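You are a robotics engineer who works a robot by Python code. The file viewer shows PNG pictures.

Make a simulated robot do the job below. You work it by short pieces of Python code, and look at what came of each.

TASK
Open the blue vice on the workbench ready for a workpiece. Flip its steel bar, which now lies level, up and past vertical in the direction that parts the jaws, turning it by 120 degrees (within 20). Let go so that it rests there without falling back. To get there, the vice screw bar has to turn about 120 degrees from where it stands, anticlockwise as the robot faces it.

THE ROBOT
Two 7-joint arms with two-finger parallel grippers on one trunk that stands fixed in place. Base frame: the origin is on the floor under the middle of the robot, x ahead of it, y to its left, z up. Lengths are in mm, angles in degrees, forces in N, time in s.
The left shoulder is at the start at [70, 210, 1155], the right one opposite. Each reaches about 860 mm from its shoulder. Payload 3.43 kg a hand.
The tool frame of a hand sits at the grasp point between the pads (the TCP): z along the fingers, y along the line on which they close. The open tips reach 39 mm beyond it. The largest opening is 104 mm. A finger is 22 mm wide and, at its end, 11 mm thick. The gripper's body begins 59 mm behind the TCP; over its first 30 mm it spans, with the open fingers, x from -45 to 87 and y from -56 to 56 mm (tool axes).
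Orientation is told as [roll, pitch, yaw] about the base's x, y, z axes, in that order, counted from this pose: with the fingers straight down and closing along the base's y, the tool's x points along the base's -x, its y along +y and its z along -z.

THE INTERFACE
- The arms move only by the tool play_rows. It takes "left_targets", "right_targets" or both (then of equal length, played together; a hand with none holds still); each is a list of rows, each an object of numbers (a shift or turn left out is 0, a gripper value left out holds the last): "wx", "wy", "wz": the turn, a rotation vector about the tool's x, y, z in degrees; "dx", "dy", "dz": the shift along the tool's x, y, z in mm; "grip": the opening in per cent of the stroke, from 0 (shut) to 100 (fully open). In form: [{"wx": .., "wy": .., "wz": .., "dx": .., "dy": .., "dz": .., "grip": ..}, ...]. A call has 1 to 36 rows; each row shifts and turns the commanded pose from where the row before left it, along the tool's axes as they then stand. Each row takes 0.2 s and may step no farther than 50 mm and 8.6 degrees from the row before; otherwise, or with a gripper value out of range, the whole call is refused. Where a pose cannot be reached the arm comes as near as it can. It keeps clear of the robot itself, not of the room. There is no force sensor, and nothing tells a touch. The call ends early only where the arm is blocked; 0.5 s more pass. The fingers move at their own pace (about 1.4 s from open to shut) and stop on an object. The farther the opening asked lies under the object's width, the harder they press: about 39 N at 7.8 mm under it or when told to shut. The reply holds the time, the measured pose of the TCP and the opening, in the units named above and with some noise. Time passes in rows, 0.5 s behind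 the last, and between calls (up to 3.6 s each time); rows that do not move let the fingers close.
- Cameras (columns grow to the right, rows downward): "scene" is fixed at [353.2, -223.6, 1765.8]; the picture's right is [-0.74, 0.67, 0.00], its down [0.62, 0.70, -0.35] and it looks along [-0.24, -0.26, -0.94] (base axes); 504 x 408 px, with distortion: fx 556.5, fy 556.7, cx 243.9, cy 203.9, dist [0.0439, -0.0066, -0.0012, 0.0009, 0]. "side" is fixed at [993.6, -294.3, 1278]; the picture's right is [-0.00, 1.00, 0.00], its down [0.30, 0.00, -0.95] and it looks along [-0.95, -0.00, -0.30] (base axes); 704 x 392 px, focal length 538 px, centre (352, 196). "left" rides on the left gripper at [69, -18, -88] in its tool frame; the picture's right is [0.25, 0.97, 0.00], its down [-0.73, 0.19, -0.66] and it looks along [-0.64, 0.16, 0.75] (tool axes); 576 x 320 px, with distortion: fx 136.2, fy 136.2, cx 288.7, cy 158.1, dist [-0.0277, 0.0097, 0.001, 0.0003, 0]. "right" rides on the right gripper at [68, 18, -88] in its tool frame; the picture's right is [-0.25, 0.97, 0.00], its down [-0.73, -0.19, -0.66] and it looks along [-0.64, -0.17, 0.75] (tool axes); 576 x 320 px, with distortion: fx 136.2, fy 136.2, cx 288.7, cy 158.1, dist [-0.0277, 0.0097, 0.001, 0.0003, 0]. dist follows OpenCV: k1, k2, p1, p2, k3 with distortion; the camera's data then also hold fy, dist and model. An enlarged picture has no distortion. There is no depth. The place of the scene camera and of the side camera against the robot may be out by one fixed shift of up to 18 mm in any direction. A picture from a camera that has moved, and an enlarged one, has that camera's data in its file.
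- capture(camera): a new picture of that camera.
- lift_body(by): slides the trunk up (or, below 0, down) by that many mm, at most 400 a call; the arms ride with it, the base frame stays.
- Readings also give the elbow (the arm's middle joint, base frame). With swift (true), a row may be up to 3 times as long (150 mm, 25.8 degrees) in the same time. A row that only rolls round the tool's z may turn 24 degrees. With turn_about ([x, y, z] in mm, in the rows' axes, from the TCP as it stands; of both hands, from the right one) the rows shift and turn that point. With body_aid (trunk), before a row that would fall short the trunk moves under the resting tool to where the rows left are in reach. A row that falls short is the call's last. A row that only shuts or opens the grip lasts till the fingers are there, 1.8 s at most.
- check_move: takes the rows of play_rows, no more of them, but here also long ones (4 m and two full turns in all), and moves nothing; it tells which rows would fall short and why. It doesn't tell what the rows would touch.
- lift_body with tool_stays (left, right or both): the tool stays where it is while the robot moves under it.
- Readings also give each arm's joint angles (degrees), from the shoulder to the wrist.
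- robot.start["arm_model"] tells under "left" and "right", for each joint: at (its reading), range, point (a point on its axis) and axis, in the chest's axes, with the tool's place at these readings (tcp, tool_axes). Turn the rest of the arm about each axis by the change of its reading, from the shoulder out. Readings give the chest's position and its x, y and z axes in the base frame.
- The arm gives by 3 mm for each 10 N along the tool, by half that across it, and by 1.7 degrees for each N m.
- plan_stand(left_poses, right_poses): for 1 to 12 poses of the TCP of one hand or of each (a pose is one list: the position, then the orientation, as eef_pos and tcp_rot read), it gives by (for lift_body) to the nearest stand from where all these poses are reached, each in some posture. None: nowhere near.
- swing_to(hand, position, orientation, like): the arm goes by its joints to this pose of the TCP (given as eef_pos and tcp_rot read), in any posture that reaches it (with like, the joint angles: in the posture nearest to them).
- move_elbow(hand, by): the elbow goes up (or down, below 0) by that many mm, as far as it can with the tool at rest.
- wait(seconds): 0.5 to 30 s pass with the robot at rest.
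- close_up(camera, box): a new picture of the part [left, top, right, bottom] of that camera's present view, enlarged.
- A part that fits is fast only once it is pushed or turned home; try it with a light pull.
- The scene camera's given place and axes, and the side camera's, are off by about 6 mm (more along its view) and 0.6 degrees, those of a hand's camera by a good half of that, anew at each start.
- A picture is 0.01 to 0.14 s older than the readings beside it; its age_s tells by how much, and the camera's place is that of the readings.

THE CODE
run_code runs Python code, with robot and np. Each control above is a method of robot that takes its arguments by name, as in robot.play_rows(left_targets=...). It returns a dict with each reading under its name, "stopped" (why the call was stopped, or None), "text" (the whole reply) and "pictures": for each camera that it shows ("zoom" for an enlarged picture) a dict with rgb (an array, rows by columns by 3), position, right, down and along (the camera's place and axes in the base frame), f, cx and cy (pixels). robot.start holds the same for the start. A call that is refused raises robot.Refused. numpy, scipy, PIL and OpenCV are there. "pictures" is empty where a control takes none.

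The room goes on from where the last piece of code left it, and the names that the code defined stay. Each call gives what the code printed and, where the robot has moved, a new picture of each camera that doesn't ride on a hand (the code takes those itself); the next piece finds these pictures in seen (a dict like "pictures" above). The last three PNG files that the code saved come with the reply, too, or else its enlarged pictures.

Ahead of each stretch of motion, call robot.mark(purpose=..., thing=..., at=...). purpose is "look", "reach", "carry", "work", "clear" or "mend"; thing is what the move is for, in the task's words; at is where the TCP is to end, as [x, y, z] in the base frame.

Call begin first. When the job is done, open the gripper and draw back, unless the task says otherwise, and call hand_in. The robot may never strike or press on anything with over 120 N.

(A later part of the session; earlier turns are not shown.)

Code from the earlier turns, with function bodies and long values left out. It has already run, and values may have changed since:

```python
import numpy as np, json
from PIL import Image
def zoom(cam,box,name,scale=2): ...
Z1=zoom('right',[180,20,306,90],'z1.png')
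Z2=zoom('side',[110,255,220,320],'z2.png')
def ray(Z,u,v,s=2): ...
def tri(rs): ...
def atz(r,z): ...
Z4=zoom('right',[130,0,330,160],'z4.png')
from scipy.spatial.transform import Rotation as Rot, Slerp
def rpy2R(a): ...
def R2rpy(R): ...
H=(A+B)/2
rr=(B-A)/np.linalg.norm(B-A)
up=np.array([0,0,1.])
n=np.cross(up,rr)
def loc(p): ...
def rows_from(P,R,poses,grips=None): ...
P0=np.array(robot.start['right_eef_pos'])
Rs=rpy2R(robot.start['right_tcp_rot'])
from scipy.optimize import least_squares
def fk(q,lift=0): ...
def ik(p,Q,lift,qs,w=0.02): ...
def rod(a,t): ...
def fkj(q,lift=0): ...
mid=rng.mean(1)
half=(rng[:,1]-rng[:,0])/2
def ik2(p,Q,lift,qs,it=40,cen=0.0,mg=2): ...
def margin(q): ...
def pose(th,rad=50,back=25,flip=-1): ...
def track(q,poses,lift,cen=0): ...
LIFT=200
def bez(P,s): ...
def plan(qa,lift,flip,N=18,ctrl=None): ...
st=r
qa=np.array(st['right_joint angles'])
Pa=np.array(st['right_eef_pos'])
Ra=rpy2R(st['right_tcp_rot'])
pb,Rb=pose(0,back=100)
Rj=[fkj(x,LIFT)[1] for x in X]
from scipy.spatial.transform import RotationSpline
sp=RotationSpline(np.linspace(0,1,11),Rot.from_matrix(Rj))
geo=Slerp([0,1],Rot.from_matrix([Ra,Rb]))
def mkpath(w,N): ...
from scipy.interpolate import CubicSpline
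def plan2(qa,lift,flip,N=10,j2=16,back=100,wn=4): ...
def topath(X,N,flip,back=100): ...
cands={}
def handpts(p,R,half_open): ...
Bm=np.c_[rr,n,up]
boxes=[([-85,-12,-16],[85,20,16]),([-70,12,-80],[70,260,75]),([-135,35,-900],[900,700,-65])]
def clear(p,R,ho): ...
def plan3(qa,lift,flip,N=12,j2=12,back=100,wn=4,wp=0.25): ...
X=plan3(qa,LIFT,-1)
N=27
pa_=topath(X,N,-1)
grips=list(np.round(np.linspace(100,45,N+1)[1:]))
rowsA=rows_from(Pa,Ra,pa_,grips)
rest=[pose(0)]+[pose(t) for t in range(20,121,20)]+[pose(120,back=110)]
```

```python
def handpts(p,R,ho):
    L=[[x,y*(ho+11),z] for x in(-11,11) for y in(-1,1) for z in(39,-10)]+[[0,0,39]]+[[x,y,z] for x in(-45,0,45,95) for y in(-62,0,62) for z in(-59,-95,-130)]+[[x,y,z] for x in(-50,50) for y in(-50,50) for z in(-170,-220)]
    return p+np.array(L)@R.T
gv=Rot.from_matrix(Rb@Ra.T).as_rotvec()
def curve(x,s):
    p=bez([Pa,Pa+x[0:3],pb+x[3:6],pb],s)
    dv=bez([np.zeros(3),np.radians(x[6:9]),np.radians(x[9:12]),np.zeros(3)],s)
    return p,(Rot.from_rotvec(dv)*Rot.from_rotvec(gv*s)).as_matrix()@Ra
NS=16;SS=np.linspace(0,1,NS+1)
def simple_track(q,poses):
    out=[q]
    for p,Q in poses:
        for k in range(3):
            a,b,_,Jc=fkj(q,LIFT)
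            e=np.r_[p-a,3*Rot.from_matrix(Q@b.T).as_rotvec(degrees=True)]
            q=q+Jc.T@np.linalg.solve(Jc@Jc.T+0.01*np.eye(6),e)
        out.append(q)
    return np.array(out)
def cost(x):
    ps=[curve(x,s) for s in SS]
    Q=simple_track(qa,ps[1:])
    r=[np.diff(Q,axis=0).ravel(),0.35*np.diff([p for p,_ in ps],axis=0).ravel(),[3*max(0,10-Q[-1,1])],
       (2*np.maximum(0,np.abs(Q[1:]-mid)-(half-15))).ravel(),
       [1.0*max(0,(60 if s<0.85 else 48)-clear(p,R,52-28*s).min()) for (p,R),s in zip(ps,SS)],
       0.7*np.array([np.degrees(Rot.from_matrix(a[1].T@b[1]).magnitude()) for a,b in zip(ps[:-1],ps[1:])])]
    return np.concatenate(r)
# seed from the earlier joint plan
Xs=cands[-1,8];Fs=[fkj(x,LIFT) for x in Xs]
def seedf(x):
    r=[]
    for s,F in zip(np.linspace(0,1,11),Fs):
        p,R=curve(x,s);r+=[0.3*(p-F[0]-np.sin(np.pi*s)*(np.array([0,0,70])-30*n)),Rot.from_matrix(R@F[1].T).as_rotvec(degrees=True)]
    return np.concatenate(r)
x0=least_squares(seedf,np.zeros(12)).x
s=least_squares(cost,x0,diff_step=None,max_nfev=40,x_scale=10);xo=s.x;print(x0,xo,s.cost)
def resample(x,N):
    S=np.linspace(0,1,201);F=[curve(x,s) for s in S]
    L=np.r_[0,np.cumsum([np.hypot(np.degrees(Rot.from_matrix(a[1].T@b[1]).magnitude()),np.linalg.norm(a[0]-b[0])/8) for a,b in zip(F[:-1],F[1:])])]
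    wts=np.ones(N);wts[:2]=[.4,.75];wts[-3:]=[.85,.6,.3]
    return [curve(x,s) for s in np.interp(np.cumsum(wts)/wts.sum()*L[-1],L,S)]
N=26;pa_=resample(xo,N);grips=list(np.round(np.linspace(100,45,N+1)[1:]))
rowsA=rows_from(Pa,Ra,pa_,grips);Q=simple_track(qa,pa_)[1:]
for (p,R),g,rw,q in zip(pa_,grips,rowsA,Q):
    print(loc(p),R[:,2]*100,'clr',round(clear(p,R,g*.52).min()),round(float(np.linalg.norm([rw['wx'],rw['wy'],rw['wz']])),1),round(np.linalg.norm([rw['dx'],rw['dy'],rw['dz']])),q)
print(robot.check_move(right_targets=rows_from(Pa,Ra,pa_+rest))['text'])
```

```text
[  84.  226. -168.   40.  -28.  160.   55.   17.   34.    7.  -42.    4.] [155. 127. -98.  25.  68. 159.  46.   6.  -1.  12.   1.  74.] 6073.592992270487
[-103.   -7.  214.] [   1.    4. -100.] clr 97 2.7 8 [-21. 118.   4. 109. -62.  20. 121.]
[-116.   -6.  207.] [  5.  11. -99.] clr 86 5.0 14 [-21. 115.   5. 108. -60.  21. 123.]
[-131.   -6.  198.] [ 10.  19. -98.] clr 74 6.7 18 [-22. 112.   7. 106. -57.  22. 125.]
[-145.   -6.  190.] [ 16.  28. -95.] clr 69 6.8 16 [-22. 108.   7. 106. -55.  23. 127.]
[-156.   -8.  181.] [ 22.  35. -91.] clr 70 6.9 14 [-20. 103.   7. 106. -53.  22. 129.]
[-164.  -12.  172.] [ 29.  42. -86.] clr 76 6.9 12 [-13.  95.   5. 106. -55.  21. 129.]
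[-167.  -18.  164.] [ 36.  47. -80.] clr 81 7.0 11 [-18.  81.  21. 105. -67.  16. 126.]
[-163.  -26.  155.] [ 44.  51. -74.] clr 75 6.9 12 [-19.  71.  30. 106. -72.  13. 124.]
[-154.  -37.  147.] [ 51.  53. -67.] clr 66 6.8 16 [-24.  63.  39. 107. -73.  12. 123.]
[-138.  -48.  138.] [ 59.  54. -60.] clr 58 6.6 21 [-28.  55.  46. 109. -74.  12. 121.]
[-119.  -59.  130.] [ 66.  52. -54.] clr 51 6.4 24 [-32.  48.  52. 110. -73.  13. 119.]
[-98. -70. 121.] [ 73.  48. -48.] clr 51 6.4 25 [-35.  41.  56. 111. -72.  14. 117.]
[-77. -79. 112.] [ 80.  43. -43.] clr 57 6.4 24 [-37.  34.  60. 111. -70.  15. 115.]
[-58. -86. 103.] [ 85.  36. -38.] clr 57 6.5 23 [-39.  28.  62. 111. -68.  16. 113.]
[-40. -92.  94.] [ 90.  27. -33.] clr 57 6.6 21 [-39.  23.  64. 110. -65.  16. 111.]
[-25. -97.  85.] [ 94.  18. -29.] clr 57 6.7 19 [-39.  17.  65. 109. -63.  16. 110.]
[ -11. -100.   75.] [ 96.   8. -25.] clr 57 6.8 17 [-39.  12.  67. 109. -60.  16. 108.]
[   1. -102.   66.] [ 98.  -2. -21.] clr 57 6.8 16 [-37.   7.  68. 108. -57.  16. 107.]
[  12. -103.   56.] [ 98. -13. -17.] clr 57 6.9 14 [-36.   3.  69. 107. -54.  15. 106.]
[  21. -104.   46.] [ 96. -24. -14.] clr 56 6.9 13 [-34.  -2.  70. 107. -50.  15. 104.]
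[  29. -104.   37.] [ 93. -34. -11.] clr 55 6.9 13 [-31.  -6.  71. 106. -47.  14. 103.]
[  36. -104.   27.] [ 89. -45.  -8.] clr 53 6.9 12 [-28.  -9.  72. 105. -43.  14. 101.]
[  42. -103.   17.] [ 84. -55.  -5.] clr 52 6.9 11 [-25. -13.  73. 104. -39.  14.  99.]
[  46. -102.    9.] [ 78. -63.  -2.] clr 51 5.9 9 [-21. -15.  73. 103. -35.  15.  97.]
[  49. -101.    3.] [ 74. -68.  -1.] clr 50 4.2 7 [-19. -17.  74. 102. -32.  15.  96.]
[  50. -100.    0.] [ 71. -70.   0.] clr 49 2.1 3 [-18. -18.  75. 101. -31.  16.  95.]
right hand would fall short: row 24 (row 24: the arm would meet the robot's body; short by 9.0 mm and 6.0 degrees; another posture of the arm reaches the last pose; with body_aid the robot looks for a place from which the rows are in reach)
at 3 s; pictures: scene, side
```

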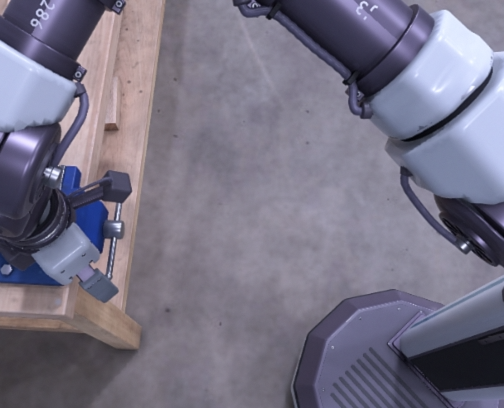

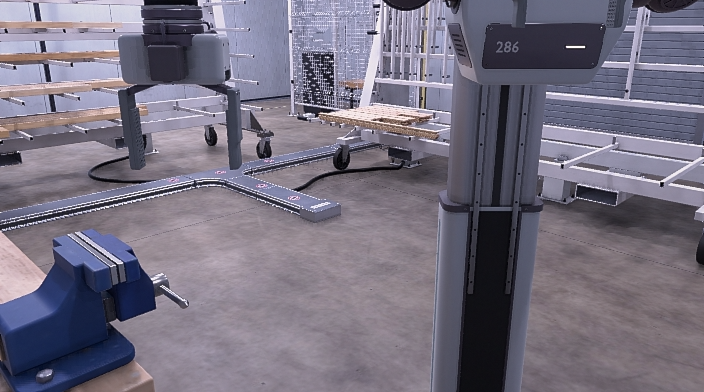

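```python
NS=24;SS=np.linspace(0,1,NS+1)
def jfit(j2,wn,wp):
    qb,_=ik2(pb,Rb,LIFT,np.array([-44,j2,15,100,40,12,125.]),cen=0)
    def jp(x): 
        C=[qa]+list(x.reshape(-1,7));return np.array([bez(C,s) for s in SS])
    def f(x):
        X=jp(x);r=[];Jp=None;PP=[];RR=[]
        for i,q in enumerate(X):
            p,R,_,Jc=fkj(q,LIFT);PP.append(p);RR.append(R)
            r.append([2*max(0,(52 if SS[i]<.85 else 46)-clear(p,R,52-28*SS[i]).min())])
            if i>0:
                Jm=(Jc+Jp)/2;dq=X[i]-X[i-1]
                r.append(wn*(dq-Jm.T@np.linalg.solve(Jm@Jm.T,Jm@dq)))
            Jp=Jc
        r.append(5*(p-pb));r.append(15*Rot.from_matrix(Rb@R.T).as_rotvec(degrees=True));r.append([4*(X[-1,1]-j2)])
        r.append(np.diff(X,axis=0).ravel());r.append(wp*np.diff(PP,axis=0).ravel());r.append(2*wp*np.diff(PP,2,axis=0).ravel())
        r.append((np.maximum(0,np.abs(X[1:]-mid)-(half-15))*2).ravel())
        return np.concatenate(r)
    x0=np.array([qa+(qb-qa)*k/4 for k in (1,2,3,4)]).ravel()
    s=least_squares(f,x0,max_nfev=40)
    return jp(s.x)
res={}
for key in ((10,4,0.35),(10,4,0.7)):
    X=jfit(*key);N=28;pa_=topath(X,N,-1);grips=list(np.round(np.linspace(100,45,N+1)[1:]))
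    rowsA=rows_from(Pa,Ra,pa_,grips);Q=simple_track(qa,pa_)[1:];res[key]=(pa_,rowsA)
    print(key)
    for (p,R),g,rw,q in zip(pa_,grips,rowsA,Q):
        print(loc(p),R[:,2]*100,'clr',round(clear(p,R,g*.52).min()),round(float(np.linalg.norm([rw['wx'],rw['wy'],rw['wz']])),1),round(np.linalg.norm([rw['dx'],rw['dy'],rw['dz']])),q)
    print(robot.check_move(right_targets=rows_from(Pa,Ra,pa_+rest))['text'])
```

```text
(10, 4, 0.35)
[-106.  -12.  207.] [  -1.    3. -100.] clr 91 1.5 15 [-23. 119.   5. 110. -61.  19. 121.]
[-123.  -20.  187.] [  -0.    8. -100.] clr 68 3.1 27 [-28. 117.   8. 110. -58.  19. 123.]
[-141.  -31.  161.] [  2.  16. -99.] clr 48 4.8 33 [-33. 115.  10. 110. -53.  18. 124.]
[-156.  -43.  139.] [  6.  24. -97.] clr 55 5.5 29 [-36. 112.  12. 111. -49.  17. 125.]
[-168.  -54.  120.] [ 11.  32. -94.] clr 69 6.0 25 [-39. 108.  13. 111. -44.  16. 126.]
[-178.  -64.  104.] [ 17.  40. -90.] clr 76 6.4 21 [-42. 103.  13. 112. -39.  15. 127.]
[-185.  -73.   91.] [ 23.  46. -86.] clr 70 6.7 18 [-44.  99.  14. 112. -34.  14. 127.]
[-190.  -80.   80.] [ 30.  51. -80.] clr 69 6.9 14 [-47.  95.  14. 113. -29.  13. 128.]
[-193.  -87.   71.] [ 38.  55. -75.] clr 55 7.1 11 [-49.  91.  13. 113. -23.  12. 129.]
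[-195.  -91.   63.] [ 46.  57. -69.] clr 48 7.2 9 [-50.  87.  10. 113. -16.  12. 130.]
[-194.  -95.   57.] [ 54.  57. -62.] clr 51 7.2 7 [-49.  83.   7. 114. -10.  11. 131.]
[-191.  -98.   51.] [ 62.  55. -56.] clr 49 7.3 7 [-49.  78.   6. 114.  -6.  11. 130.]
[-186.  -99.   47.] [ 69.  52. -50.] clr 49 7.2 7 [-49.  72.   5. 114.  -3.  10. 130.]
[-179. -100.   42.] [ 76.  47. -45.] clr 55 7.2 8 [-50.  66.   5. 113.   0.  10. 130.]
[-169. -100.   38.] [ 82.  41. -39.] clr 64 7.1 10 [-50.  61.   5. 113.   4.  10. 130.]
[-158. -100.   34.] [ 88.  33. -35.] clr 74 7.0 12 [-51.  56.   5. 113.   7.  10. 129.]
[-144.  -99.   29.] [ 92.  25. -30.] clr 83 6.9 14 [-51.  50.   5. 112.  10.  10. 129.]
[-129.  -98.   25.] [ 95.  15. -26.] clr 85 6.8 16 [-51.  45.   5. 112.  14.  10. 129.]
[-112.  -98.   21.] [ 97.   5. -23.] clr 72 6.7 18 [-52.  40.   5. 111.  17.  10. 128.]
[-93. -98.  17.] [ 98.  -5. -20.] clr 62 6.6 19 [-52.  36.   6. 110.  20.  11. 128.]
[-73. -98.  13.] [ 97. -16. -17.] clr 53 6.5 20 [-51.  31.   6. 109.  24.  11. 127.]
[-52. -99.  10.] [ 95. -26. -14.] clr 51 6.4 21 [-51.  27.   7. 108.  27.  12. 127.]
[-31. -99.   7.] [ 92. -37. -11.] clr 50 6.4 22 [-50.  23.   8. 107.  30.  12. 126.]
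[  -9. -100.    4.] [ 88. -46.  -9.] clr 50 6.4 22 [-49.  19.   9. 105.  33.  12. 126.]
[  13. -101.    2.] [ 83. -56.  -6.] clr 50 6.4 22 [-48.  16.  10. 103.  37.  13. 125.]
[  31. -101.    1.] [ 77. -63.  -3.] clr 50 5.4 18 [-46.  14.  11. 102.  39.  13. 125.]
[  44. -100.    0.] [ 73. -68.  -1.] clr 49 3.9 13 [-45.  12.  12. 101.  41.  13. 125.]
[  50. -100.    0.] [ 71. -70.   0.] clr 49 1.9 6 [-45.  11.  13. 100.  42.  13. 124.]
every row is in reach
(10, 4, 0.7)
[-104.  -12.  208.] [  -1.    1. -100.] clr 94 2.0 13 [-23. 119.   5. 111. -62.  18. 120.]
[-119.  -18.  189.] [   1.    2. -100.] clr 73 3.6 25 [-27. 119.   7. 112. -58.  16. 120.]
[-138.  -26.  162.] [   5.    7. -100.] clr 52 4.9 33 [-32. 117.   9. 113. -53.  12. 118.]
[-155.  -33.  137.] [ 12.  12. -99.] clr 52 5.2 31 [-36. 113.  10. 115. -48.   8. 117.]
[-168.  -41.  114.] [ 19.  19. -96.] clr 67 5.8 28 [-39. 109.  11. 116. -42.   4. 115.]
[-178.  -49.   95.] [ 28.  24. -93.] clr 66 6.4 23 [-41. 104.  11. 116. -36.   0. 114.]
[-185.  -55.   80.] [ 36.  29. -89.] clr 62 6.8 18 [-44.  99.  11. 117. -31.  -3. 113.]
[-188.  -61.   68.] [ 44.  32. -84.] clr 63 7.1 13 [-45.  94.  11. 118. -25.  -6. 112.]
[-188.  -66.   59.] [ 51.  33. -80.] clr 63 7.2 10 [-46.  89.  10. 118. -21.  -8. 111.]
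[-186.  -70.   52.] [ 58.  33. -75.] clr 57 7.3 9 [-46.  82.   9. 119. -18.  -9. 110.]
[-183.  -74.   46.] [ 64.  32. -70.] clr 50 7.3 8 [-47.  76.  10. 119. -15. -10. 110.]
[-177.  -77.   41.] [ 70.  30. -65.] clr 49 7.3 8 [-48.  70.  11. 119. -12. -11. 110.]
[-171.  -80.   37.] [ 75.  26. -61.] clr 48 7.3 8 [-49.  65.  11. 120.  -8. -11. 110.]
[-163.  -82.   33.] [ 79.  22. -57.] clr 49 7.3 9 [-50.  60.  11. 120.  -5. -11. 110.]
[-153.  -84.   31.] [ 83.  17. -52.] clr 54 7.2 10 [-51.  55.  11. 120.  -2. -11. 110.]
[-143.  -86.   28.] [ 87.  12. -48.] clr 63 7.2 11 [-51.  50.  11. 119.   2. -10. 111.]
[-132.  -88.   26.] [ 89.   6. -44.] clr 61 7.2 12 [-51.  45.  11. 119.   5.  -9. 111.]
[-119.  -89.   24.] [ 92.  -1. -40.] clr 56 7.1 13 [-52.  41.  11. 119.   8.  -8. 112.]
[-105.  -91.   22.] [ 93.  -8. -36.] clr 52 7.0 14 [-52.  36.  11. 118.  11.  -7. 113.]
[-90. -93.  21.] [ 93. -16. -32.] clr 52 7.0 15 [-52.  31.  11. 117.  14.  -5. 114.]
[-73. -95.  19.] [ 93. -24. -28.] clr 51 6.9 17 [-52.  27.  12. 116.  17.  -3. 115.]
[-55. -97.  17.] [ 91. -33. -24.] clr 50 6.8 18 [-51.  23.  12. 115.  20.  -0. 116.]
[-36. -99.  14.] [ 89. -41. -19.] clr 51 6.7 20 [-50.  19.  13. 113.  23.   2. 117.]
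[ -15. -101.   11.] [ 86. -50. -15.] clr 52 6.5 21 [-49.  15.  14. 111.  27.   5. 118.]
[   7. -103.    8.] [ 81. -58. -10.] clr 52 6.4 23 [-48.  11.  15. 108.  30.   9. 120.]
[  28. -103.    4.] [ 76. -64.  -5.] clr 52 5.3 21 [-46.   9.  17. 105.  32.  12. 121.]
[  42. -101.    1.] [ 73. -68.  -2.] clr 50 3.7 15 [-44.   8.  18. 102.  34.  14. 121.]
[  50. -100.    0.] [ 71. -70.   0.] clr 49 1.8 8 [-44.   7.  18. 101.  35.  15. 122.]
every row is in reach
at 3 s; pictures: scene, side
```

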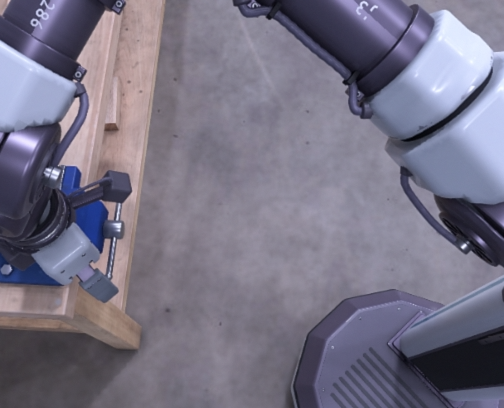

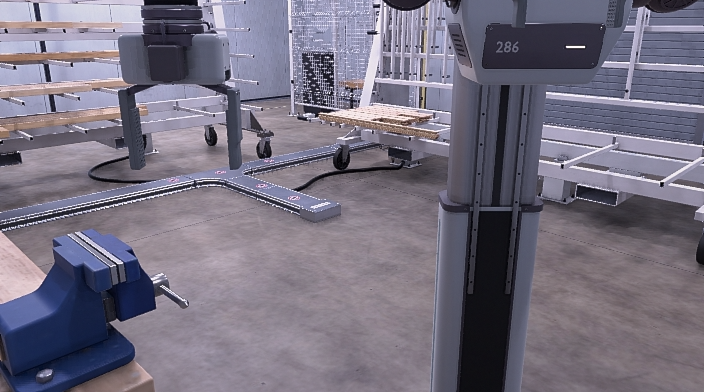

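```python
pa_,_=res[(10,4,0.35)]
g=[None]*len(pa_);g[0]=45
rowsA=rows_from(Pa,Ra,pa_,g)
robot.mark(purpose='reach',thing='steel bar of the blue vice',at=[float(v) for v in pb.round()])
st=robot.play_rows(right_targets=rowsA);print(st['text']);print(pb,R2rpy(Rb))
pr2=robot.capture(camera='right')['pictures']['right']
print({a:b for a,b in pr2.items() if a!='rgb'})
Image.fromarray(pr2['rgb']).resize((1152,640),Image.LANCZOS).save('r.png')
```

```text
time: 10.1
left_eef_pos: [307.7, -38.4, 1308.7]
left_tcp_rot: [0.2, 0.1, 0.0]
left_opening: 103.9
left_joint angles: [134.9, 4.2, -87.3, 119.9, -68.5, 40.7, -145.0]
left_elbow: [321.6, 201.7, 1611.0]
right_eef_pos: [203.9, -529.8, 933.1]
right_tcp_rot: [90.2, 0.0, -134.6]
right_opening: 47.1
right_joint angles: [-43.3, 5.4, 20.5, 101.2, 32.6, 15.7, 120.3]
right_elbow: [-152.1, -256.8, 1079.2]
right joints allow a turn about the tool's z of: [60.0, -310.0]
trunk travel left (down, up): [-850.0, 90.0]
chest position: [1.0, -1.9, 1355.3]
chest axes: [[1.0, 0.0, -0.0012], [0.0, 1.0, 0.0013], [0.0012, -0.0013, 1.0]]
[ 204. -532.  932.] [  90.    0. -135.]
{'position': array([ 190., -420.,  950.]), 'right': array([-0., -0.,  1.]), 'down': array([-1., -0., -0.]), 'along': array([ 0., -1., -0.]), 'f': 136.2, 'cx': 288.7, 'cy': 158.1, 'fy': 136.2, 'dist': array([-0.,  0.,  0.,  0.,  0.]), 'model': 'radial', 'age_s': 0.05}
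at 10 s; pictures: scene, side, r.png
```

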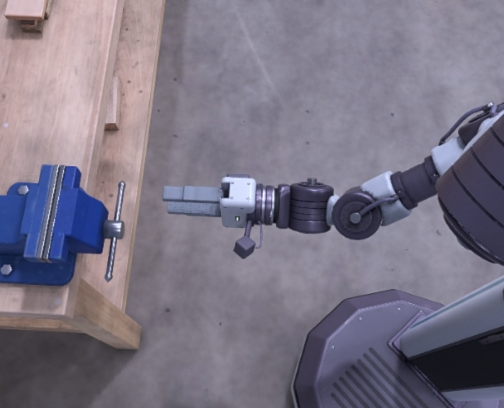

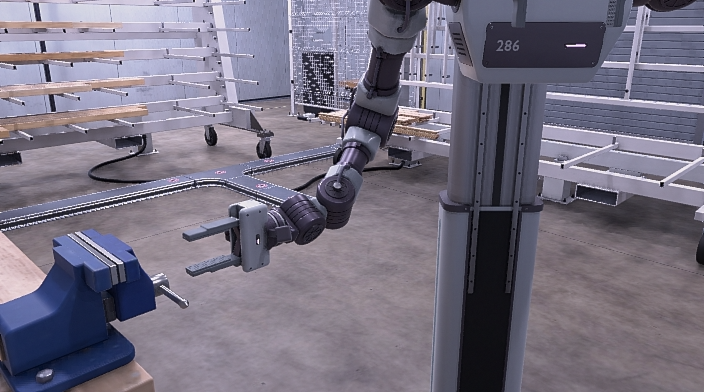

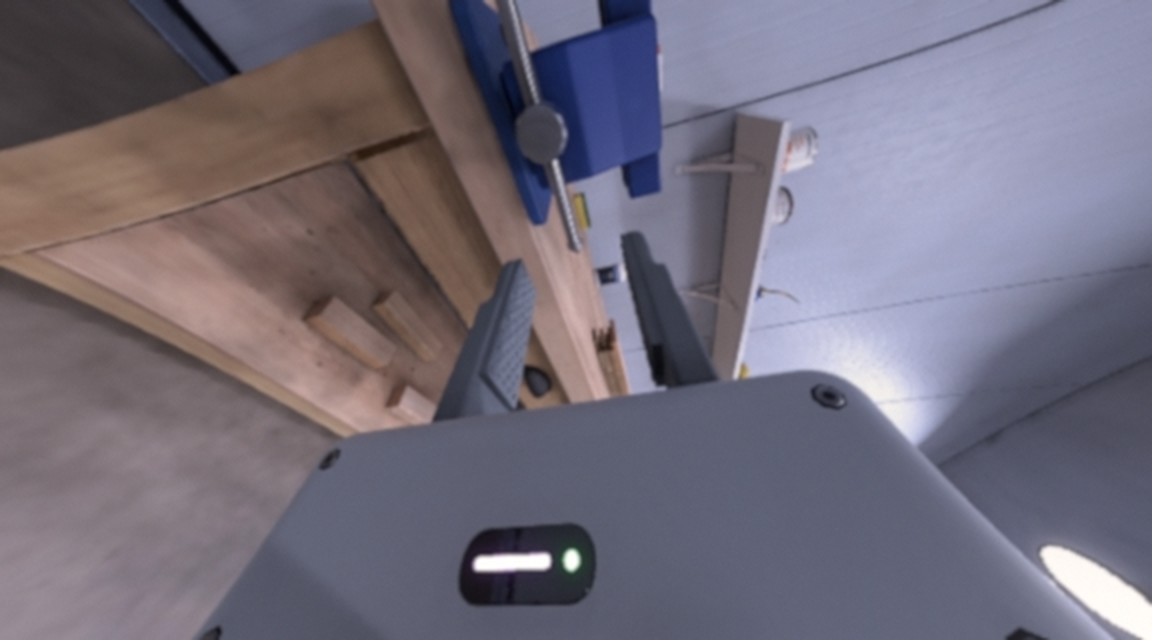

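```python
np.set_printoptions(precision=2,suppress=True,linewidth=150)
W1=zoom('right',[200,15,380,135],'z1.png',2)
W2=zoom('scene',[70,170,210,290],'z2.png',2)
W3=zoom('side',[130,195,290,320],'z3.png',2)
```

```text
z1.png {'position': array([ 190. , -419.5,  949.7]), 'right': array([-0.18, -0.18,  0.97]), 'down': array([-0.98, -0.06, -0.19]), 'along': array([ 0.09, -0.98, -0.16]), 'f': 353.4, 'cx': 284.8, 'cy': 380.0, 'age_s': 0.05} (320, 576, 3)
z2.png {'position': array([ 353.2, -223.6, 1765.8]), 'right': array([-0.74,  0.67,  0.  ]), 'down': array([ 0.62,  0.7 , -0.35]), 'along': array([-0.24, -0.26, -0.94]), 'f': 1895.3, 'cx': 604.7, 'cy': 115.4, 'age_s': 0.045} (408, 504, 3)
z3.png {'position': array([ 993.6, -294.3, 1278. ]), 'right': array([-0.,  1.,  0.]), 'down': array([ 0.3 ,  0.  , -0.95]), 'along': array([-0.95, -0.  , -0.3 ]), 'f': 1688.8, 'cx': 797.3, 'cy': 3.1, 'age_s': 0.039} (392, 704, 3)
at 10 s; pictures: z1.png, z2.png, z3.png
```

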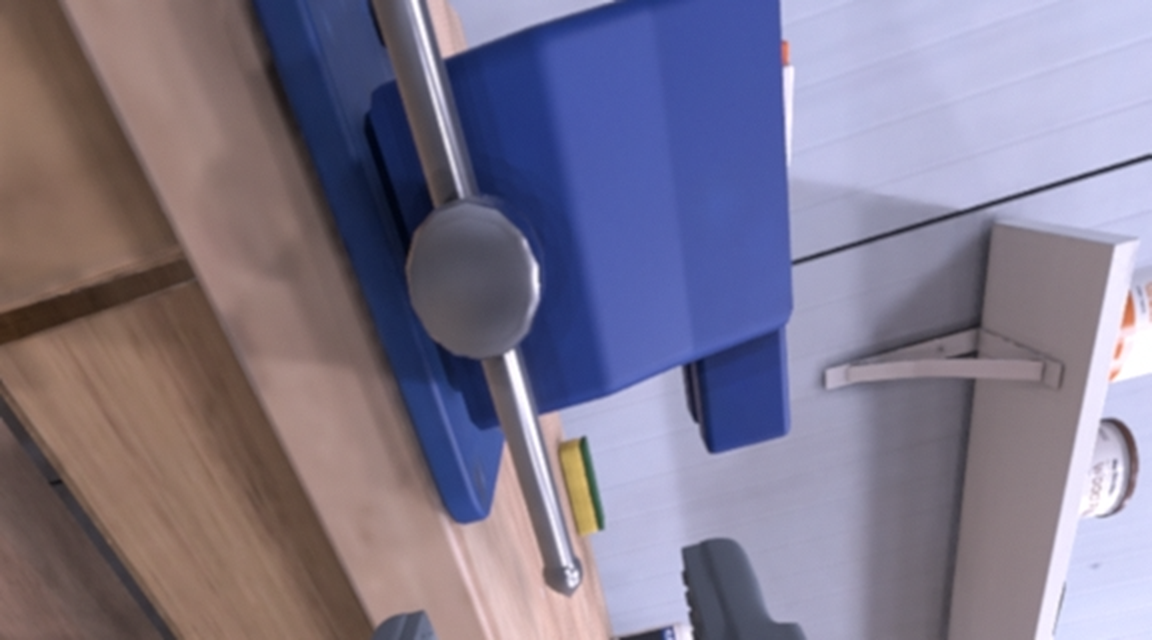

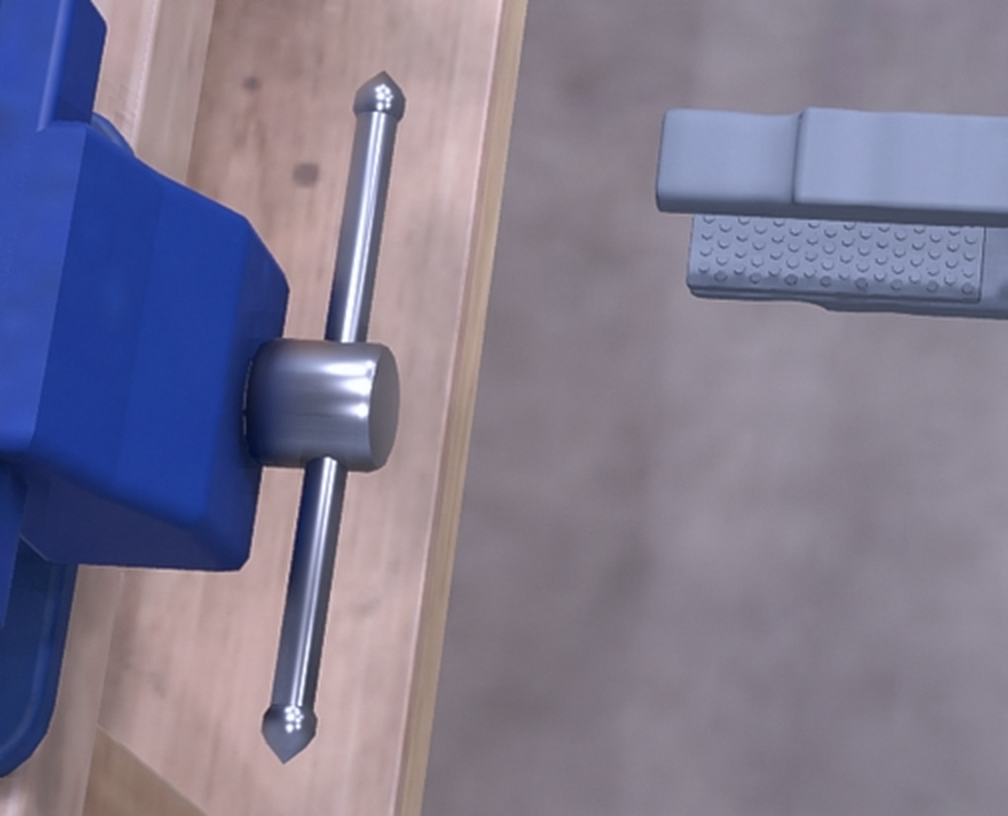

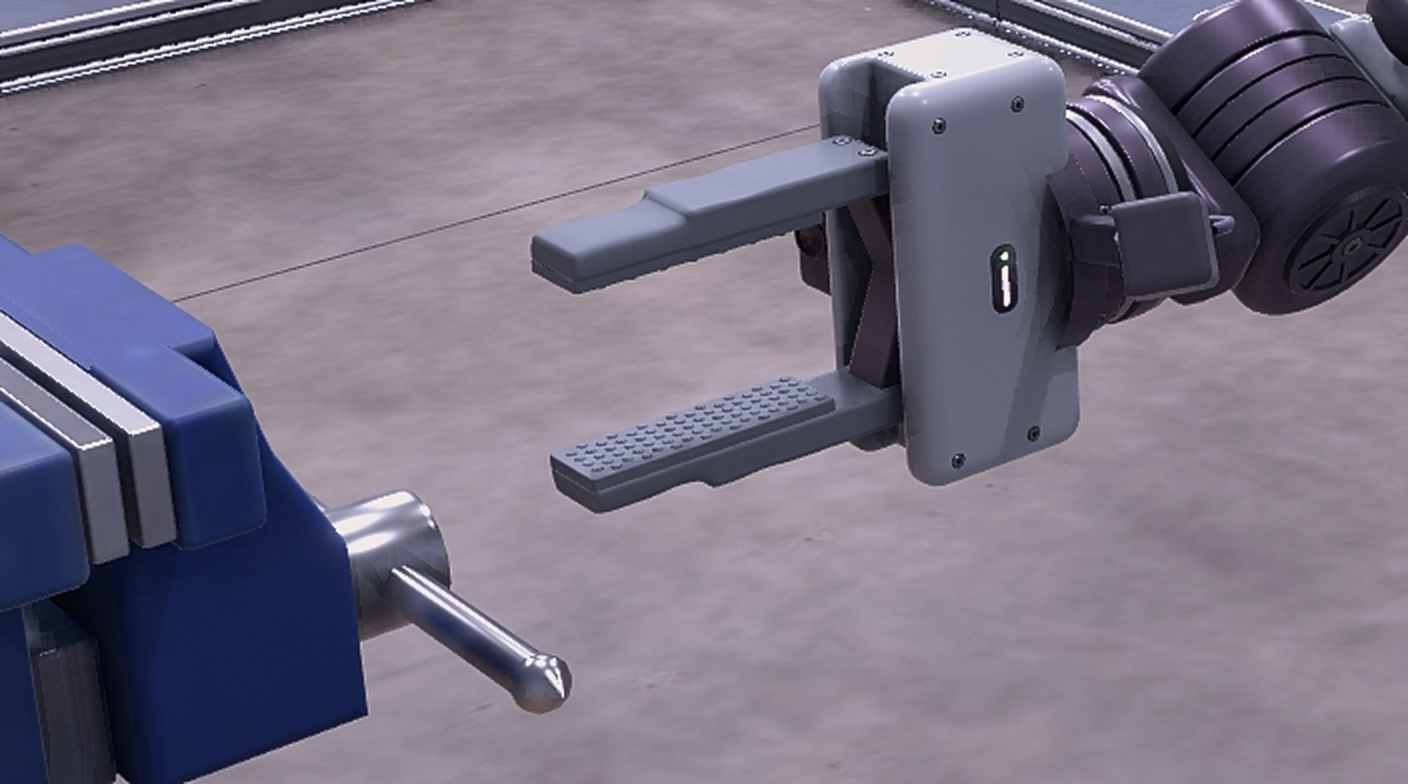

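```python
Pc=np.array(st['right_eef_pos']);Rc=rpy2R(st['right_tcp_rot'])
def proj(Z,X,dp,dr,s=2):
    Cm=np.c_[Z['right'],Z['down'],Z['along']]
    v=Cm.T@(X-Z['position']); v=Rot.from_rotvec(np.radians(dr)).apply(v-dp)
    return (np.array([Z['cx']+Z['f']*v[0]/v[2],Z['cy']+Z['f']*v[1]/v[2]])+0.5)*s-0.5, v[2]/Z['f']/s
def model(x):
    Hh=x[:3];yaw,th=np.radians(x[3:5]);r0=np.array([np.cos(yaw),np.sin(yaw),0]);nn=np.cross(up,r0);b=r0*np.cos(th)+up*np.sin(th)
    LA,LB,tip,fr,hw,zt=x[5:11]
    D=dict(kA=Hh-LA*b,kB=Hh+LB*b,tA=Hh-(LA+tip)*b,tB=Hh+(LB+tip)*b,hf=Hh-fr*nn)
    for nm,sx,sy in(('lo+',1,-1),('lo-',-1,-1),('up+',1,1),('up-',-1,1)):
        D[nm]=Pc+Rc@np.array([sx*hw,sy*24.2,zt])
    return D
obs=[(Z1,0,'kA',886,590),(Z1,0,'tA',914,607),(Z1,0,'kB',183,152),(Z1,0,'tB',144,124),(Z1,0,'hf',585,337),
(W1,0,'hf',473,278),(W1,0,'kB',563,574),(W1,0,'tB',569,597),(W1,0,'up+',683,549),
(W2,1,'kB',380,100),(W2,1,'tB',385,71),(W2,1,'kA',289,724),(W2,1,'tA',285,763),(W2,1,'hf',385,407),(W2,1,'lo+',689,287),(W2,1,'up+',659,210),
(W3,2,'kA',541,683),(W3,2,'tA',563,698),(W3,2,'lo-',551,455),(W3,2,'lo+',594,479),(W3,2,'up-',533,272),(W3,2,'up+',576,293),
(Z2,2,'kA',934,592),(Z2,2,'tA',978,620)]
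def bf(x,show=False):
    D=model(x);C=x[11:].reshape(3,6);r=[]
    for Z,c,k,u,v in obs:
        uv,mm=proj(Z,D[k],C[c,:3],C[c,3:]);e=(uv-[u,v])*mm;r.append(e/0.7)
        if show:print(c,k,e)
    r+= [C[0,:3]/2,C[0,3:]/.35,C[1,:3]/10,C[1,3:]/.6,C[2,:3]/10,C[2,3:]/.6,[(x[9]-10.5)/.7,(x[10]-39)/.7]]
    return np.concatenate(r)
x0=np.r_[H,np.degrees(np.arctan2(rr[1],rr[0])),0,74,74,8,12,10.5,39,np.zeros(18)]
s=least_squares(bf,x0);xb=s.x;bf(xb,True)
print(xb[:11],x0[:5]);print(xb[11:].reshape(3,6));print(np.sqrt(np.diag(np.linalg.inv(s.jac.T@s.jac)))[:11]);print(loc(xb[:3]))
```

```text
0 kA [-0.54  0.19]
0 tA [-0.13  0.58]
0 kB [0.24 0.11]
0 tB [-0.75  0.17]
0 hf [0.35 0.34]
0 hf [0.66 0.63]
0 kB [-0.3  -0.37]
0 tB [-0.26 -0.42]
0 up+ [ 0.99 -1.54]
1 kB [ 0.45 -0.05]
1 tB [ 0.31 -0.36]
1 kA [0.48 0.47]
1 tA [ 0.26 -0.46]
1 hf [0.2  0.45]
1 lo+ [-1.27 -0.18]
1 up+ [-0.47  0.12]
2 kA [0.5  0.38]
2 tA [-0.1  -0.06]
2 lo- [ 0.23 -0.36]
2 lo+ [-0.6  -0.31]
2 up- [0.34 0.19]
2 up+ [-0.38  0.35]
2 kA [0.4  0.11]
2 tA [-0.39 -0.25]
[ 316.27 -571.79  923.81 -134.18   -0.6    74.66   76.48    7.83   11.08    9.81   36.37] [ 310.68 -566.69  932.   -134.68    0.  ]
[[ 2.02 -2.61  2.69  0.94  0.3   0.88]
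 [-5.5  -1.77 24.14 -0.52  0.07  0.65]
 [-0.19  8.88  6.   -0.03  0.46  0.18]]
[0.52 0.83 0.67 0.28 0.5  0.65 0.76 0.4  0.53 0.42 0.6 ]
[-0.31  7.56 -8.19]
at 10 s; pictures: none, as the robot has not moved
```

```python
from PIL import ImageDraw
for k,a,b in (('kB',(183,152),(563,574)),('tB',(144,124),(569,597)),('hf',(585,337),(473,278))):
    x,e=tri([ray(Z1,*a),ray(W1,*b)]);print(k,x,loc(x),e)
for k,a,b in (('kA',(289,724),(541,683)),('lo+',(689,287),(594,479)),('up+',(659,210),(576,293))):
    x,e=tri([ray(W2,*a),ray(W3,*b)]);print(k,x,loc(x),e, Rc.T@(x-Pc))
V1=zoom('right',[230,100,350,200],'z1.png',2)
V3=zoom('side',[175,215,245,285],'z3.png',2)
V2=zoom('scene',[155,175,235,225],'z2.png',2)
for Z,f in ((V1,'z1.png'),(V2,'z2.png'),(V3,'z3.png')):
    im=Image.open(f);d=ImageDraw.Draw(im)
    for sx in(-1,1):
        for sy in(-1,1):
            for zz in (39,-30):
                uv,_=proj(Z,Pc+Rc@np.array([sx*11,sy*23.55,zz]),np.zeros(3),np.zeros(3));d.ellipse([uv[0]-3,uv[1]-3,uv[0]+3,uv[1]+3],outline='red')
    im.save(f)
```

```text
kB [ 259.91 -621.42  925.02] [74.61  2.39 -6.98] [2.6, 2.6]
tB [ 254.48 -626.15  924.89] [81.8   1.85 -7.11] [2.4, 2.4]
hf [ 305.   -559.15  925.26] [-1.37 -9.35 -6.74] [2.6, 2.6]
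kA [ 375.2  -509.09  937.54] [-86.32   5.37   5.54] [2.3, 2.3] [135.02   4.07 107.45]
lo+ [ 241.11 -537.37  919.46] [ 28.07 -70.09 -12.54] [2.9, 2.9] [ 20.74 -13.75  31.76]
up+ [ 240.97 -537.82  968.42] [ 28.49 -69.87  36.42] [2.5, 2.5] [20.32 35.21 32.14]
z1.png {'position': array([ 190. , -419.5,  949.7]), 'right': array([-0.18, -0.18,  0.97]), 'down': array([-0.98, -0.06, -0.19]), 'along': array([ 0.09, -0.98, -0.16]), 'f': 432.3, 'cx': 283.9, 'cy': 186.1, 'age_s': 0.05} (320, 576, 3)
z3.png {'position': array([ 993.6, -294.3, 1278. ]), 'right': array([-0.,  1.,  0.]), 'down': array([ 0.3 ,  0.  , -0.95]), 'along': array([-0.95, -0.  , -0.3 ]), 'f': 3015.6, 'cx': 1147.2, 'cy': -106.4, 'age_s': 0.039} (392, 704, 3)
z2.png {'position': array([ 353.2, -223.6, 1765.8]), 'right': array([-0.74,  0.67,  0.  ]), 'down': array([ 0.62,  0.7 , -0.35]), 'along': array([-0.24, -0.26, -0.94]), 'f': 3506.8, 'cx': 559.9, 'cy': 228.7, 'age_s': 0.045} (408, 504, 3)
at 10 s; pictures: z1.png, z2.png, z3.png
```

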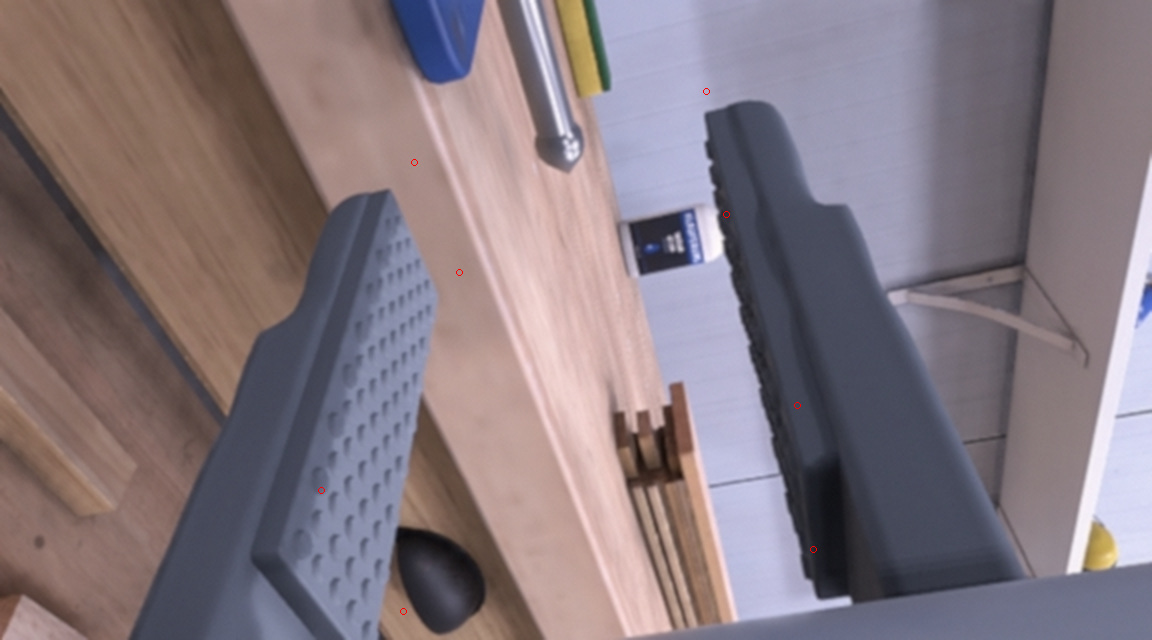

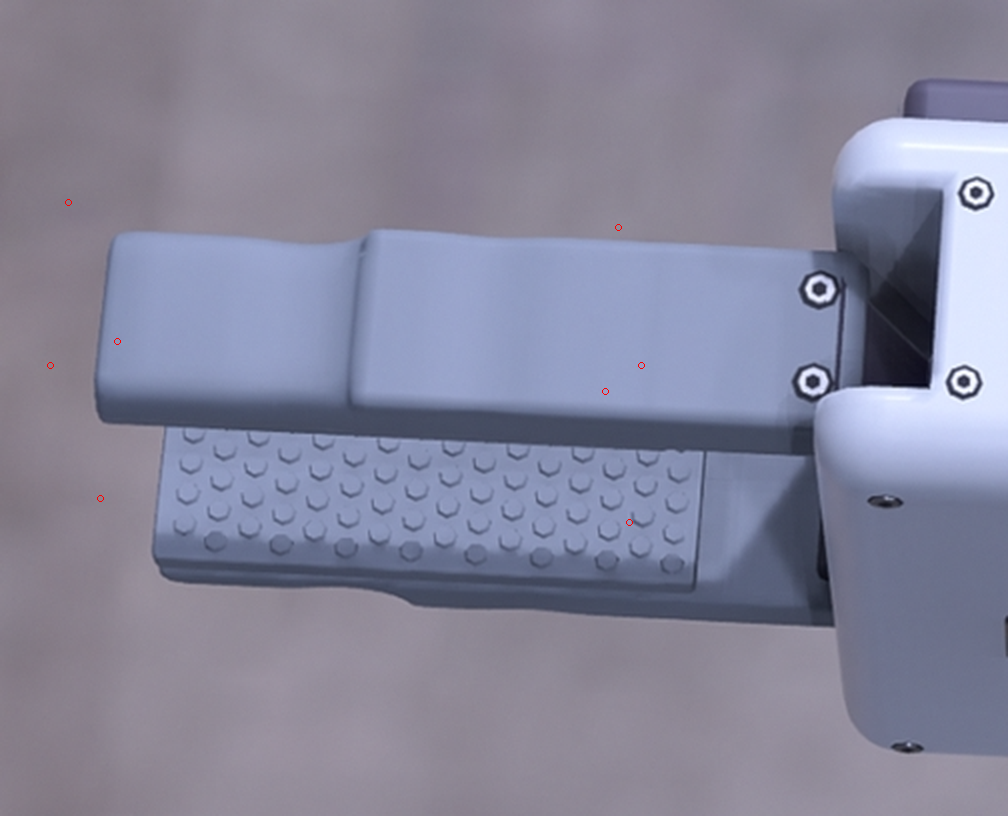

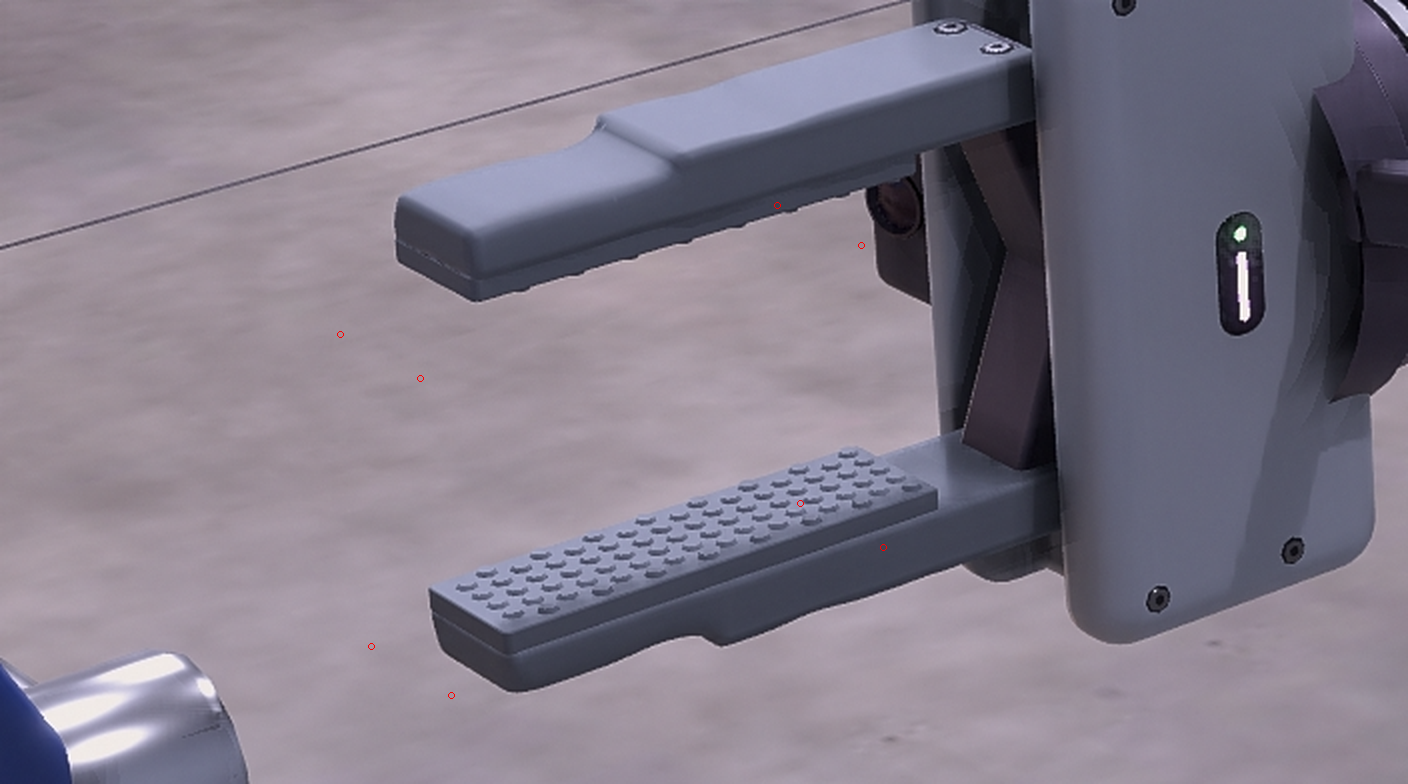

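```python
def model(x):
    Hh=x[:3];yaw,th=np.radians(x[3:5]);r0=np.array([np.cos(yaw),np.sin(yaw),0]);nn=np.cross(up,r0);b=r0*np.cos(th)+up*np.sin(th)
    LA,LB,tip,fr,hw,zt,zr,gp=x[5:13]
    D=dict(kA=Hh-LA*b,kB=Hh+LB*b,tA=Hh-(LA+tip)*b,tB=Hh+(LB+tip)*b,hf=Hh-fr*nn)
    for nm,sx,sy in(('lo+',1,-1),('lo-',-1,-1),('up+',1,1),('up-',-1,1)):
        D[nm]=Pc+Rc@np.array([sx*hw,sy*(23.55+gp),zt]);D[nm+'r']=Pc+Rc@np.array([sx*hw,sy*(23.55+gp),zr])
        D[nm+'0']=P0+Rs@np.array([sx*hw,sy*(51.9+gp),zt])
    return D
obs=[(Z1,0,'kA',886,590),(Z1,0,'tA',914,607),(Z1,0,'kB',183,152),(Z1,0,'tB',144,124),(Z1,0,'hf',585,337),
(Z4,0,'lo+0',609,525),(Z4,0,'lo-0',645,583),(Z4,0,'up+0',1006,427),(Z4,0,'up-0',1005,508),
(W1,0,'hf',473,278),(V1,0,'kB',560,145),(V1,0,'tB',568,173),
(V1,0,'lo+',388,190),(V1,0,'lo-',437,297),(V1,0,'lo+r',272,560),(V1,0,'up+',706,113),(V1,0,'up+r',818,597),
(W2,1,'kB',380,100),(W2,1,'tB',385,71),(W2,1,'kA',289,724),(W2,1,'tA',285,763),(W2,1,'hf',385,407),(V2,1,'lo+',154,553),(V2,1,'lo+r',695,583),
(W3,2,'kA',541,683),(W3,2,'tA',563,698),(V3,2,'lo-',430,590),(V3,2,'lo+',510,634),(V3,2,'lo-r',857,447),(V3,2,'lo+r',937,490),(V3,2,'up-',397,260),(V3,2,'up+',477,301),(V3,2,'up+r',915,174),
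(Z2,2,'kA',934,592),(Z2,2,'tA',978,620)]
def bf(x,show=False):
    D=model(x);C=x[13:31].reshape(3,6);sh=x[31:34];e0=x[34:40];r=[]
    for Z,c,k,u,v in obs:
        Xp=D[k]-(sh if c else 0)
        if Z is Z1: Xp=P0+Rot.from_rotvec(np.radians(e0[3:])).apply(Xp-P0)+e0[:3]
        uv,mm=proj(Z,Xp,C[c,:3],C[c,3:]);e=(uv-[u,v])*mm;r.append(e/0.5)
        if show:print(c,k,e,end=' | ')
    r+= [C[0,:3]/2,C[0,3:]/.3,C[1,:3]/[3,3,6],C[1,3:]/.4,C[2,:3]/[3,3,6],C[2,3:]/.4,sh/9,e0[:3]/1,e0[3:]/.2,[(x[9]-10.5)/.7,(x[10]-39)/1]]
    return np.concatenate(r)
x0=np.r_[H,np.degrees(np.arctan2(rr[1],rr[0])),0,74,74,8,12,10.5,39,-35,.5,np.zeros(27)]
s=least_squares(bf,x0);xb=s.x;bf(xb,True);print()
print(xb[:13]);print(xb[13:31].reshape(3,6),xb[31:]);print(np.sqrt(np.diag(np.linalg.inv(s.jac.T@s.jac)))[:13]);print(loc(xb[:3]),s.cost)
```

```text
0 kA [-0.    0.12] | 0 tA [0.43 0.52] | 0 kB [ 0.21 -0.18] | 0 tB [-0.82 -0.14] | 0 hf [ 0.24 -0.03] | 0 lo+0 [-2.64  3.32] | 0 lo-0 [-3.04  3.43] | 0 up+0 [1.6  2.93] | 0 up-0 [2.21 1.78] | 0 hf [-0.25  0.4 ] | 0 kB [-0.05 -0.31] | 0 tB [-0.06 -0.25] | 0 lo+ [ 1.89 -2.1 ] | 0 lo- [ 1.28 -3.4 ] | 0 lo+r [-0.06  2.12] | 0 up+ [ 0.67 -1.21] | 0 up+r [-1.38 -7.27] | 1 kB [0.02 0.32] | 1 tB [-0.13  0.05] | 1 kA [0.25 0.08] | 1 tA [ 0.03 -0.93] | 1 hf [-0.21  0.15] | 1 lo+ [-1.59  0.37] | 1 lo+r [ 1.67 -0.11] | 2 kA [0.47 0.37] | 2 tA [-0.16 -0.1 ] | 2 lo- [-0.75 -0.56] | 2 lo+ [-1.85 -0.86] | 2 lo-r [ 1.46 -0.48] | 2 lo+r [ 0.61 -1.3 ] | 2 up- [0.05 1.56] | 2 up+ [-0.94  1.07] | 2 up+r [1.17 0.58] | 2 kA [0.37 0.09] | 2 tA [-0.45 -0.29] | 
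[ 316.6  -572.84  923.24 -134.98   -0.44   75.68   76.77    7.89   11.13    9.85   35.79  -37.3     0.43]
[[  3.62  -4.13   3.35   1.47   0.95   0.58]
 [  1.71  -2.27   0.72  -0.34  -0.4    0.03]
 [ -0.67   2.47 -11.18  -0.42  -0.66   0.26]] [  6.1  -10.3   -7.92  -0.14  -0.25  -1.67   0.09  -0.08   0.18]
[0.6  0.63 0.41 0.21 0.34 0.51 0.53 0.29 0.38 0.17 0.73 0.89 0.23]
[ 0.21  8.52 -8.76] 368.90968174741624
at 10 s; pictures: none, as the robot has not moved
```

```python
def model(x):
    Hh=x[:3];yaw,th=np.radians(x[3:5]);r0=np.array([np.cos(yaw),np.sin(yaw),0]);nn=np.cross(up,r0);b=r0*np.cos(th)+up*np.sin(th)
    LA,LB,tip,fr,hw,zt0,zr,gp=x[5:13];zt=x[40]
    D=dict(kA=Hh-LA*b,kB=Hh+LB*b,tA=Hh-(LA+tip)*b,tB=Hh+(LB+tip)*b,hf=Hh-fr*nn)
    for nm,sx,sy in(('lo+',1,-1),('lo-',-1,-1),('up+',1,1),('up-',-1,1)):
        D[nm]=Pc+Rc@np.array([sx*hw,sy*(23.55+gp),zt]);D[nm+'r']=Pc+Rc@np.array([sx*hw,sy*(23.55+gp),zr])
        D[nm+'0']=P0+Rs@np.array([sx*hw,sy*(51.9+gp),zt0])
    return D
obs=[o for o in obs if not(o[0] is V1 and o[2]=='up+r')]
s=least_squares(bf,np.r_[x0,35]);xb=s.x;bf(xb,True);print()
print(xb[:13],xb[40]);print(xb[13:31].reshape(3,6),xb[31:]);print(np.sqrt(np.diag(np.linalg.inv(s.jac.T@s.jac)))[:13]);print(loc(xb[:3]),s.cost)
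```

```text
0 kA [-0.16 -0.15] | 0 tA [0.23 0.21] | 0 kB [ 0.45 -0.01] | 0 tB [-0.56  0.06] | 0 hf [ 0.37 -0.08] | 0 lo+0 [-1.08 -0.19] | 0 lo-0 [-1.25  0.77] | 0 up+0 [-0.96 -0.13] | 0 up-0 [-0.28 -0.79] | 0 hf [0.46 0.32] | 0 kB [0.01 0.05] | 0 tB [-0.04  0.14] | 0 lo+ [ 0.75 -0.34] | 0 lo- [0.72 0.05] | 0 lo+r [0.42 0.21] | 0 up+ [ 1.03 -0.08] | 1 kB [0.04 0.27] | 1 tB [-0.1  -0.01] | 1 kA [0.09 0.36] | 1 tA [-0.14 -0.63] | 1 hf [-0.21  0.19] | 1 lo+ [0.41 0.1 ] | 1 lo+r [-0.1  -0.32] | 2 kA [0.44 0.39] | 2 tA [-0.15 -0.05] | 2 lo- [-0.07 -0.35] | 2 lo+ [-0.27  0.  ] | 2 lo-r [-0.11  0.13] | 2 lo+r [ 0.09 -0.06] | 2 up- [0.1  0.06] | 2 up+ [0.02 0.14] | 2 up+r [ 0.08 -0.11] | 2 kA [0.33 0.11] | 2 tA [-0.43 -0.24] | 
[ 313.9  -566.91  925.53 -134.68   -0.6    75.33   76.32    7.83   11.11   10.72   39.78  -40.02    1.  ] 29.005208314294315
[[ 1.85  0.52 -0.85  0.39  0.23  0.17]
 [-0.49 -1.36  3.48 -0.28  0.02  0.21]
 [ 1.19  0.83  0.23 -0.13 -0.03 -0.02]] [ -4.51  -2.88 -10.24  -0.59  -1.22   0.09  -0.18   0.09   0.02  29.01]
[0.63 0.7  0.41 0.21 0.34 0.51 0.53 0.29 0.38 0.18 0.77 0.95 0.24]
[-2.11  2.44 -6.47] 26.653840449093014
at 10 s; pictures: none, as the robot has not moved
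```

```python
H=xb[:3].copy();yaw=np.radians(xb[3]);rr=np.array([np.cos(yaw),np.sin(yaw),0]);n=np.cross(up,rr)
Cc=xb[13:31].reshape(3,6);sh=xb[31:34]
def ray2(Z,c,u,v,s=2):
    u=(u+.5)/s-.5;v=(v+.5)/s-.5
    d=Rot.from_rotvec(np.radians(Cc[c,3:])).inv().apply([(u-Z['cx'])/Z['f'],(v-Z['cy'])/Z['f'],1])
    Cm=np.c_[Z['right'],Z['down'],Z['along']];d=Cm@d
    return Z['position']+Cm@Cc[c,:3]+(sh if c else 0),d/np.linalg.norm(d)
def onplane(r,p0,nn): p,d=r;return p+d*((p0-p)@nn)/(d@nn)
x,e=tri([ray2(W2,1,243,568),ray2(Z2,2,600,651)]);print('front bottom A',loc(x),e)
x,e=tri([ray2(W2,1,203,527),ray2(Z2,2,563,322)]);print('front top A',loc(x),e);xa=x
for uv in [(563,322),(520,265),(420,150),(385,80),(600,651)]: print(uv,loc(onplane(ray2(Z2,2,*uv),xa,rr)))
x,e=tri([ray2(W2,1,247,217),ray2(W1,0,605,393)]);print('front top B',loc(x),e)
x,e=tri([ray2(W2,1,163,177),ray2(W1,0,690,362)]);print('slope B',loc(x),e)
x,e=tri([ray2(W2,1,84,123),ray2(W1,0,792,315)]);print('top B',loc(x),e)
print('bar dia',np.linalg.norm(onplane(ray2(W2,1,342,215),H,up)-onplane(ray2(W2,1,381,219),H,up)))
print('TCP loc',loc(Pc))
```

```text
front bottom A [-35.54  19.87 -14.  ] [0.3, 0.3]
front top A [-37.15  19.51  26.06] [1.0, 1.0]
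(563, 322) [-37.15  20.52  26.69]
(520, 265) [-37.15  24.4   34.78]
(420, 150) [-37.15  33.46  51.21]
(385, 80) [-37.15  36.17  60.1 ]
(600, 651) [-37.15  20.84 -12.91]
front top B [36.94 20.84 21.43] [0.2, 0.2]
slope B [37.27 33.46 46.07] [0.9, 0.9]
top B [35.84 42.6  77.04] [0.1, 0.1]
bar dia 9.261462379835917
TCP loc [  50.97 -104.3     7.57]
at 10 s; pictures: none, as the robot has not moved
```

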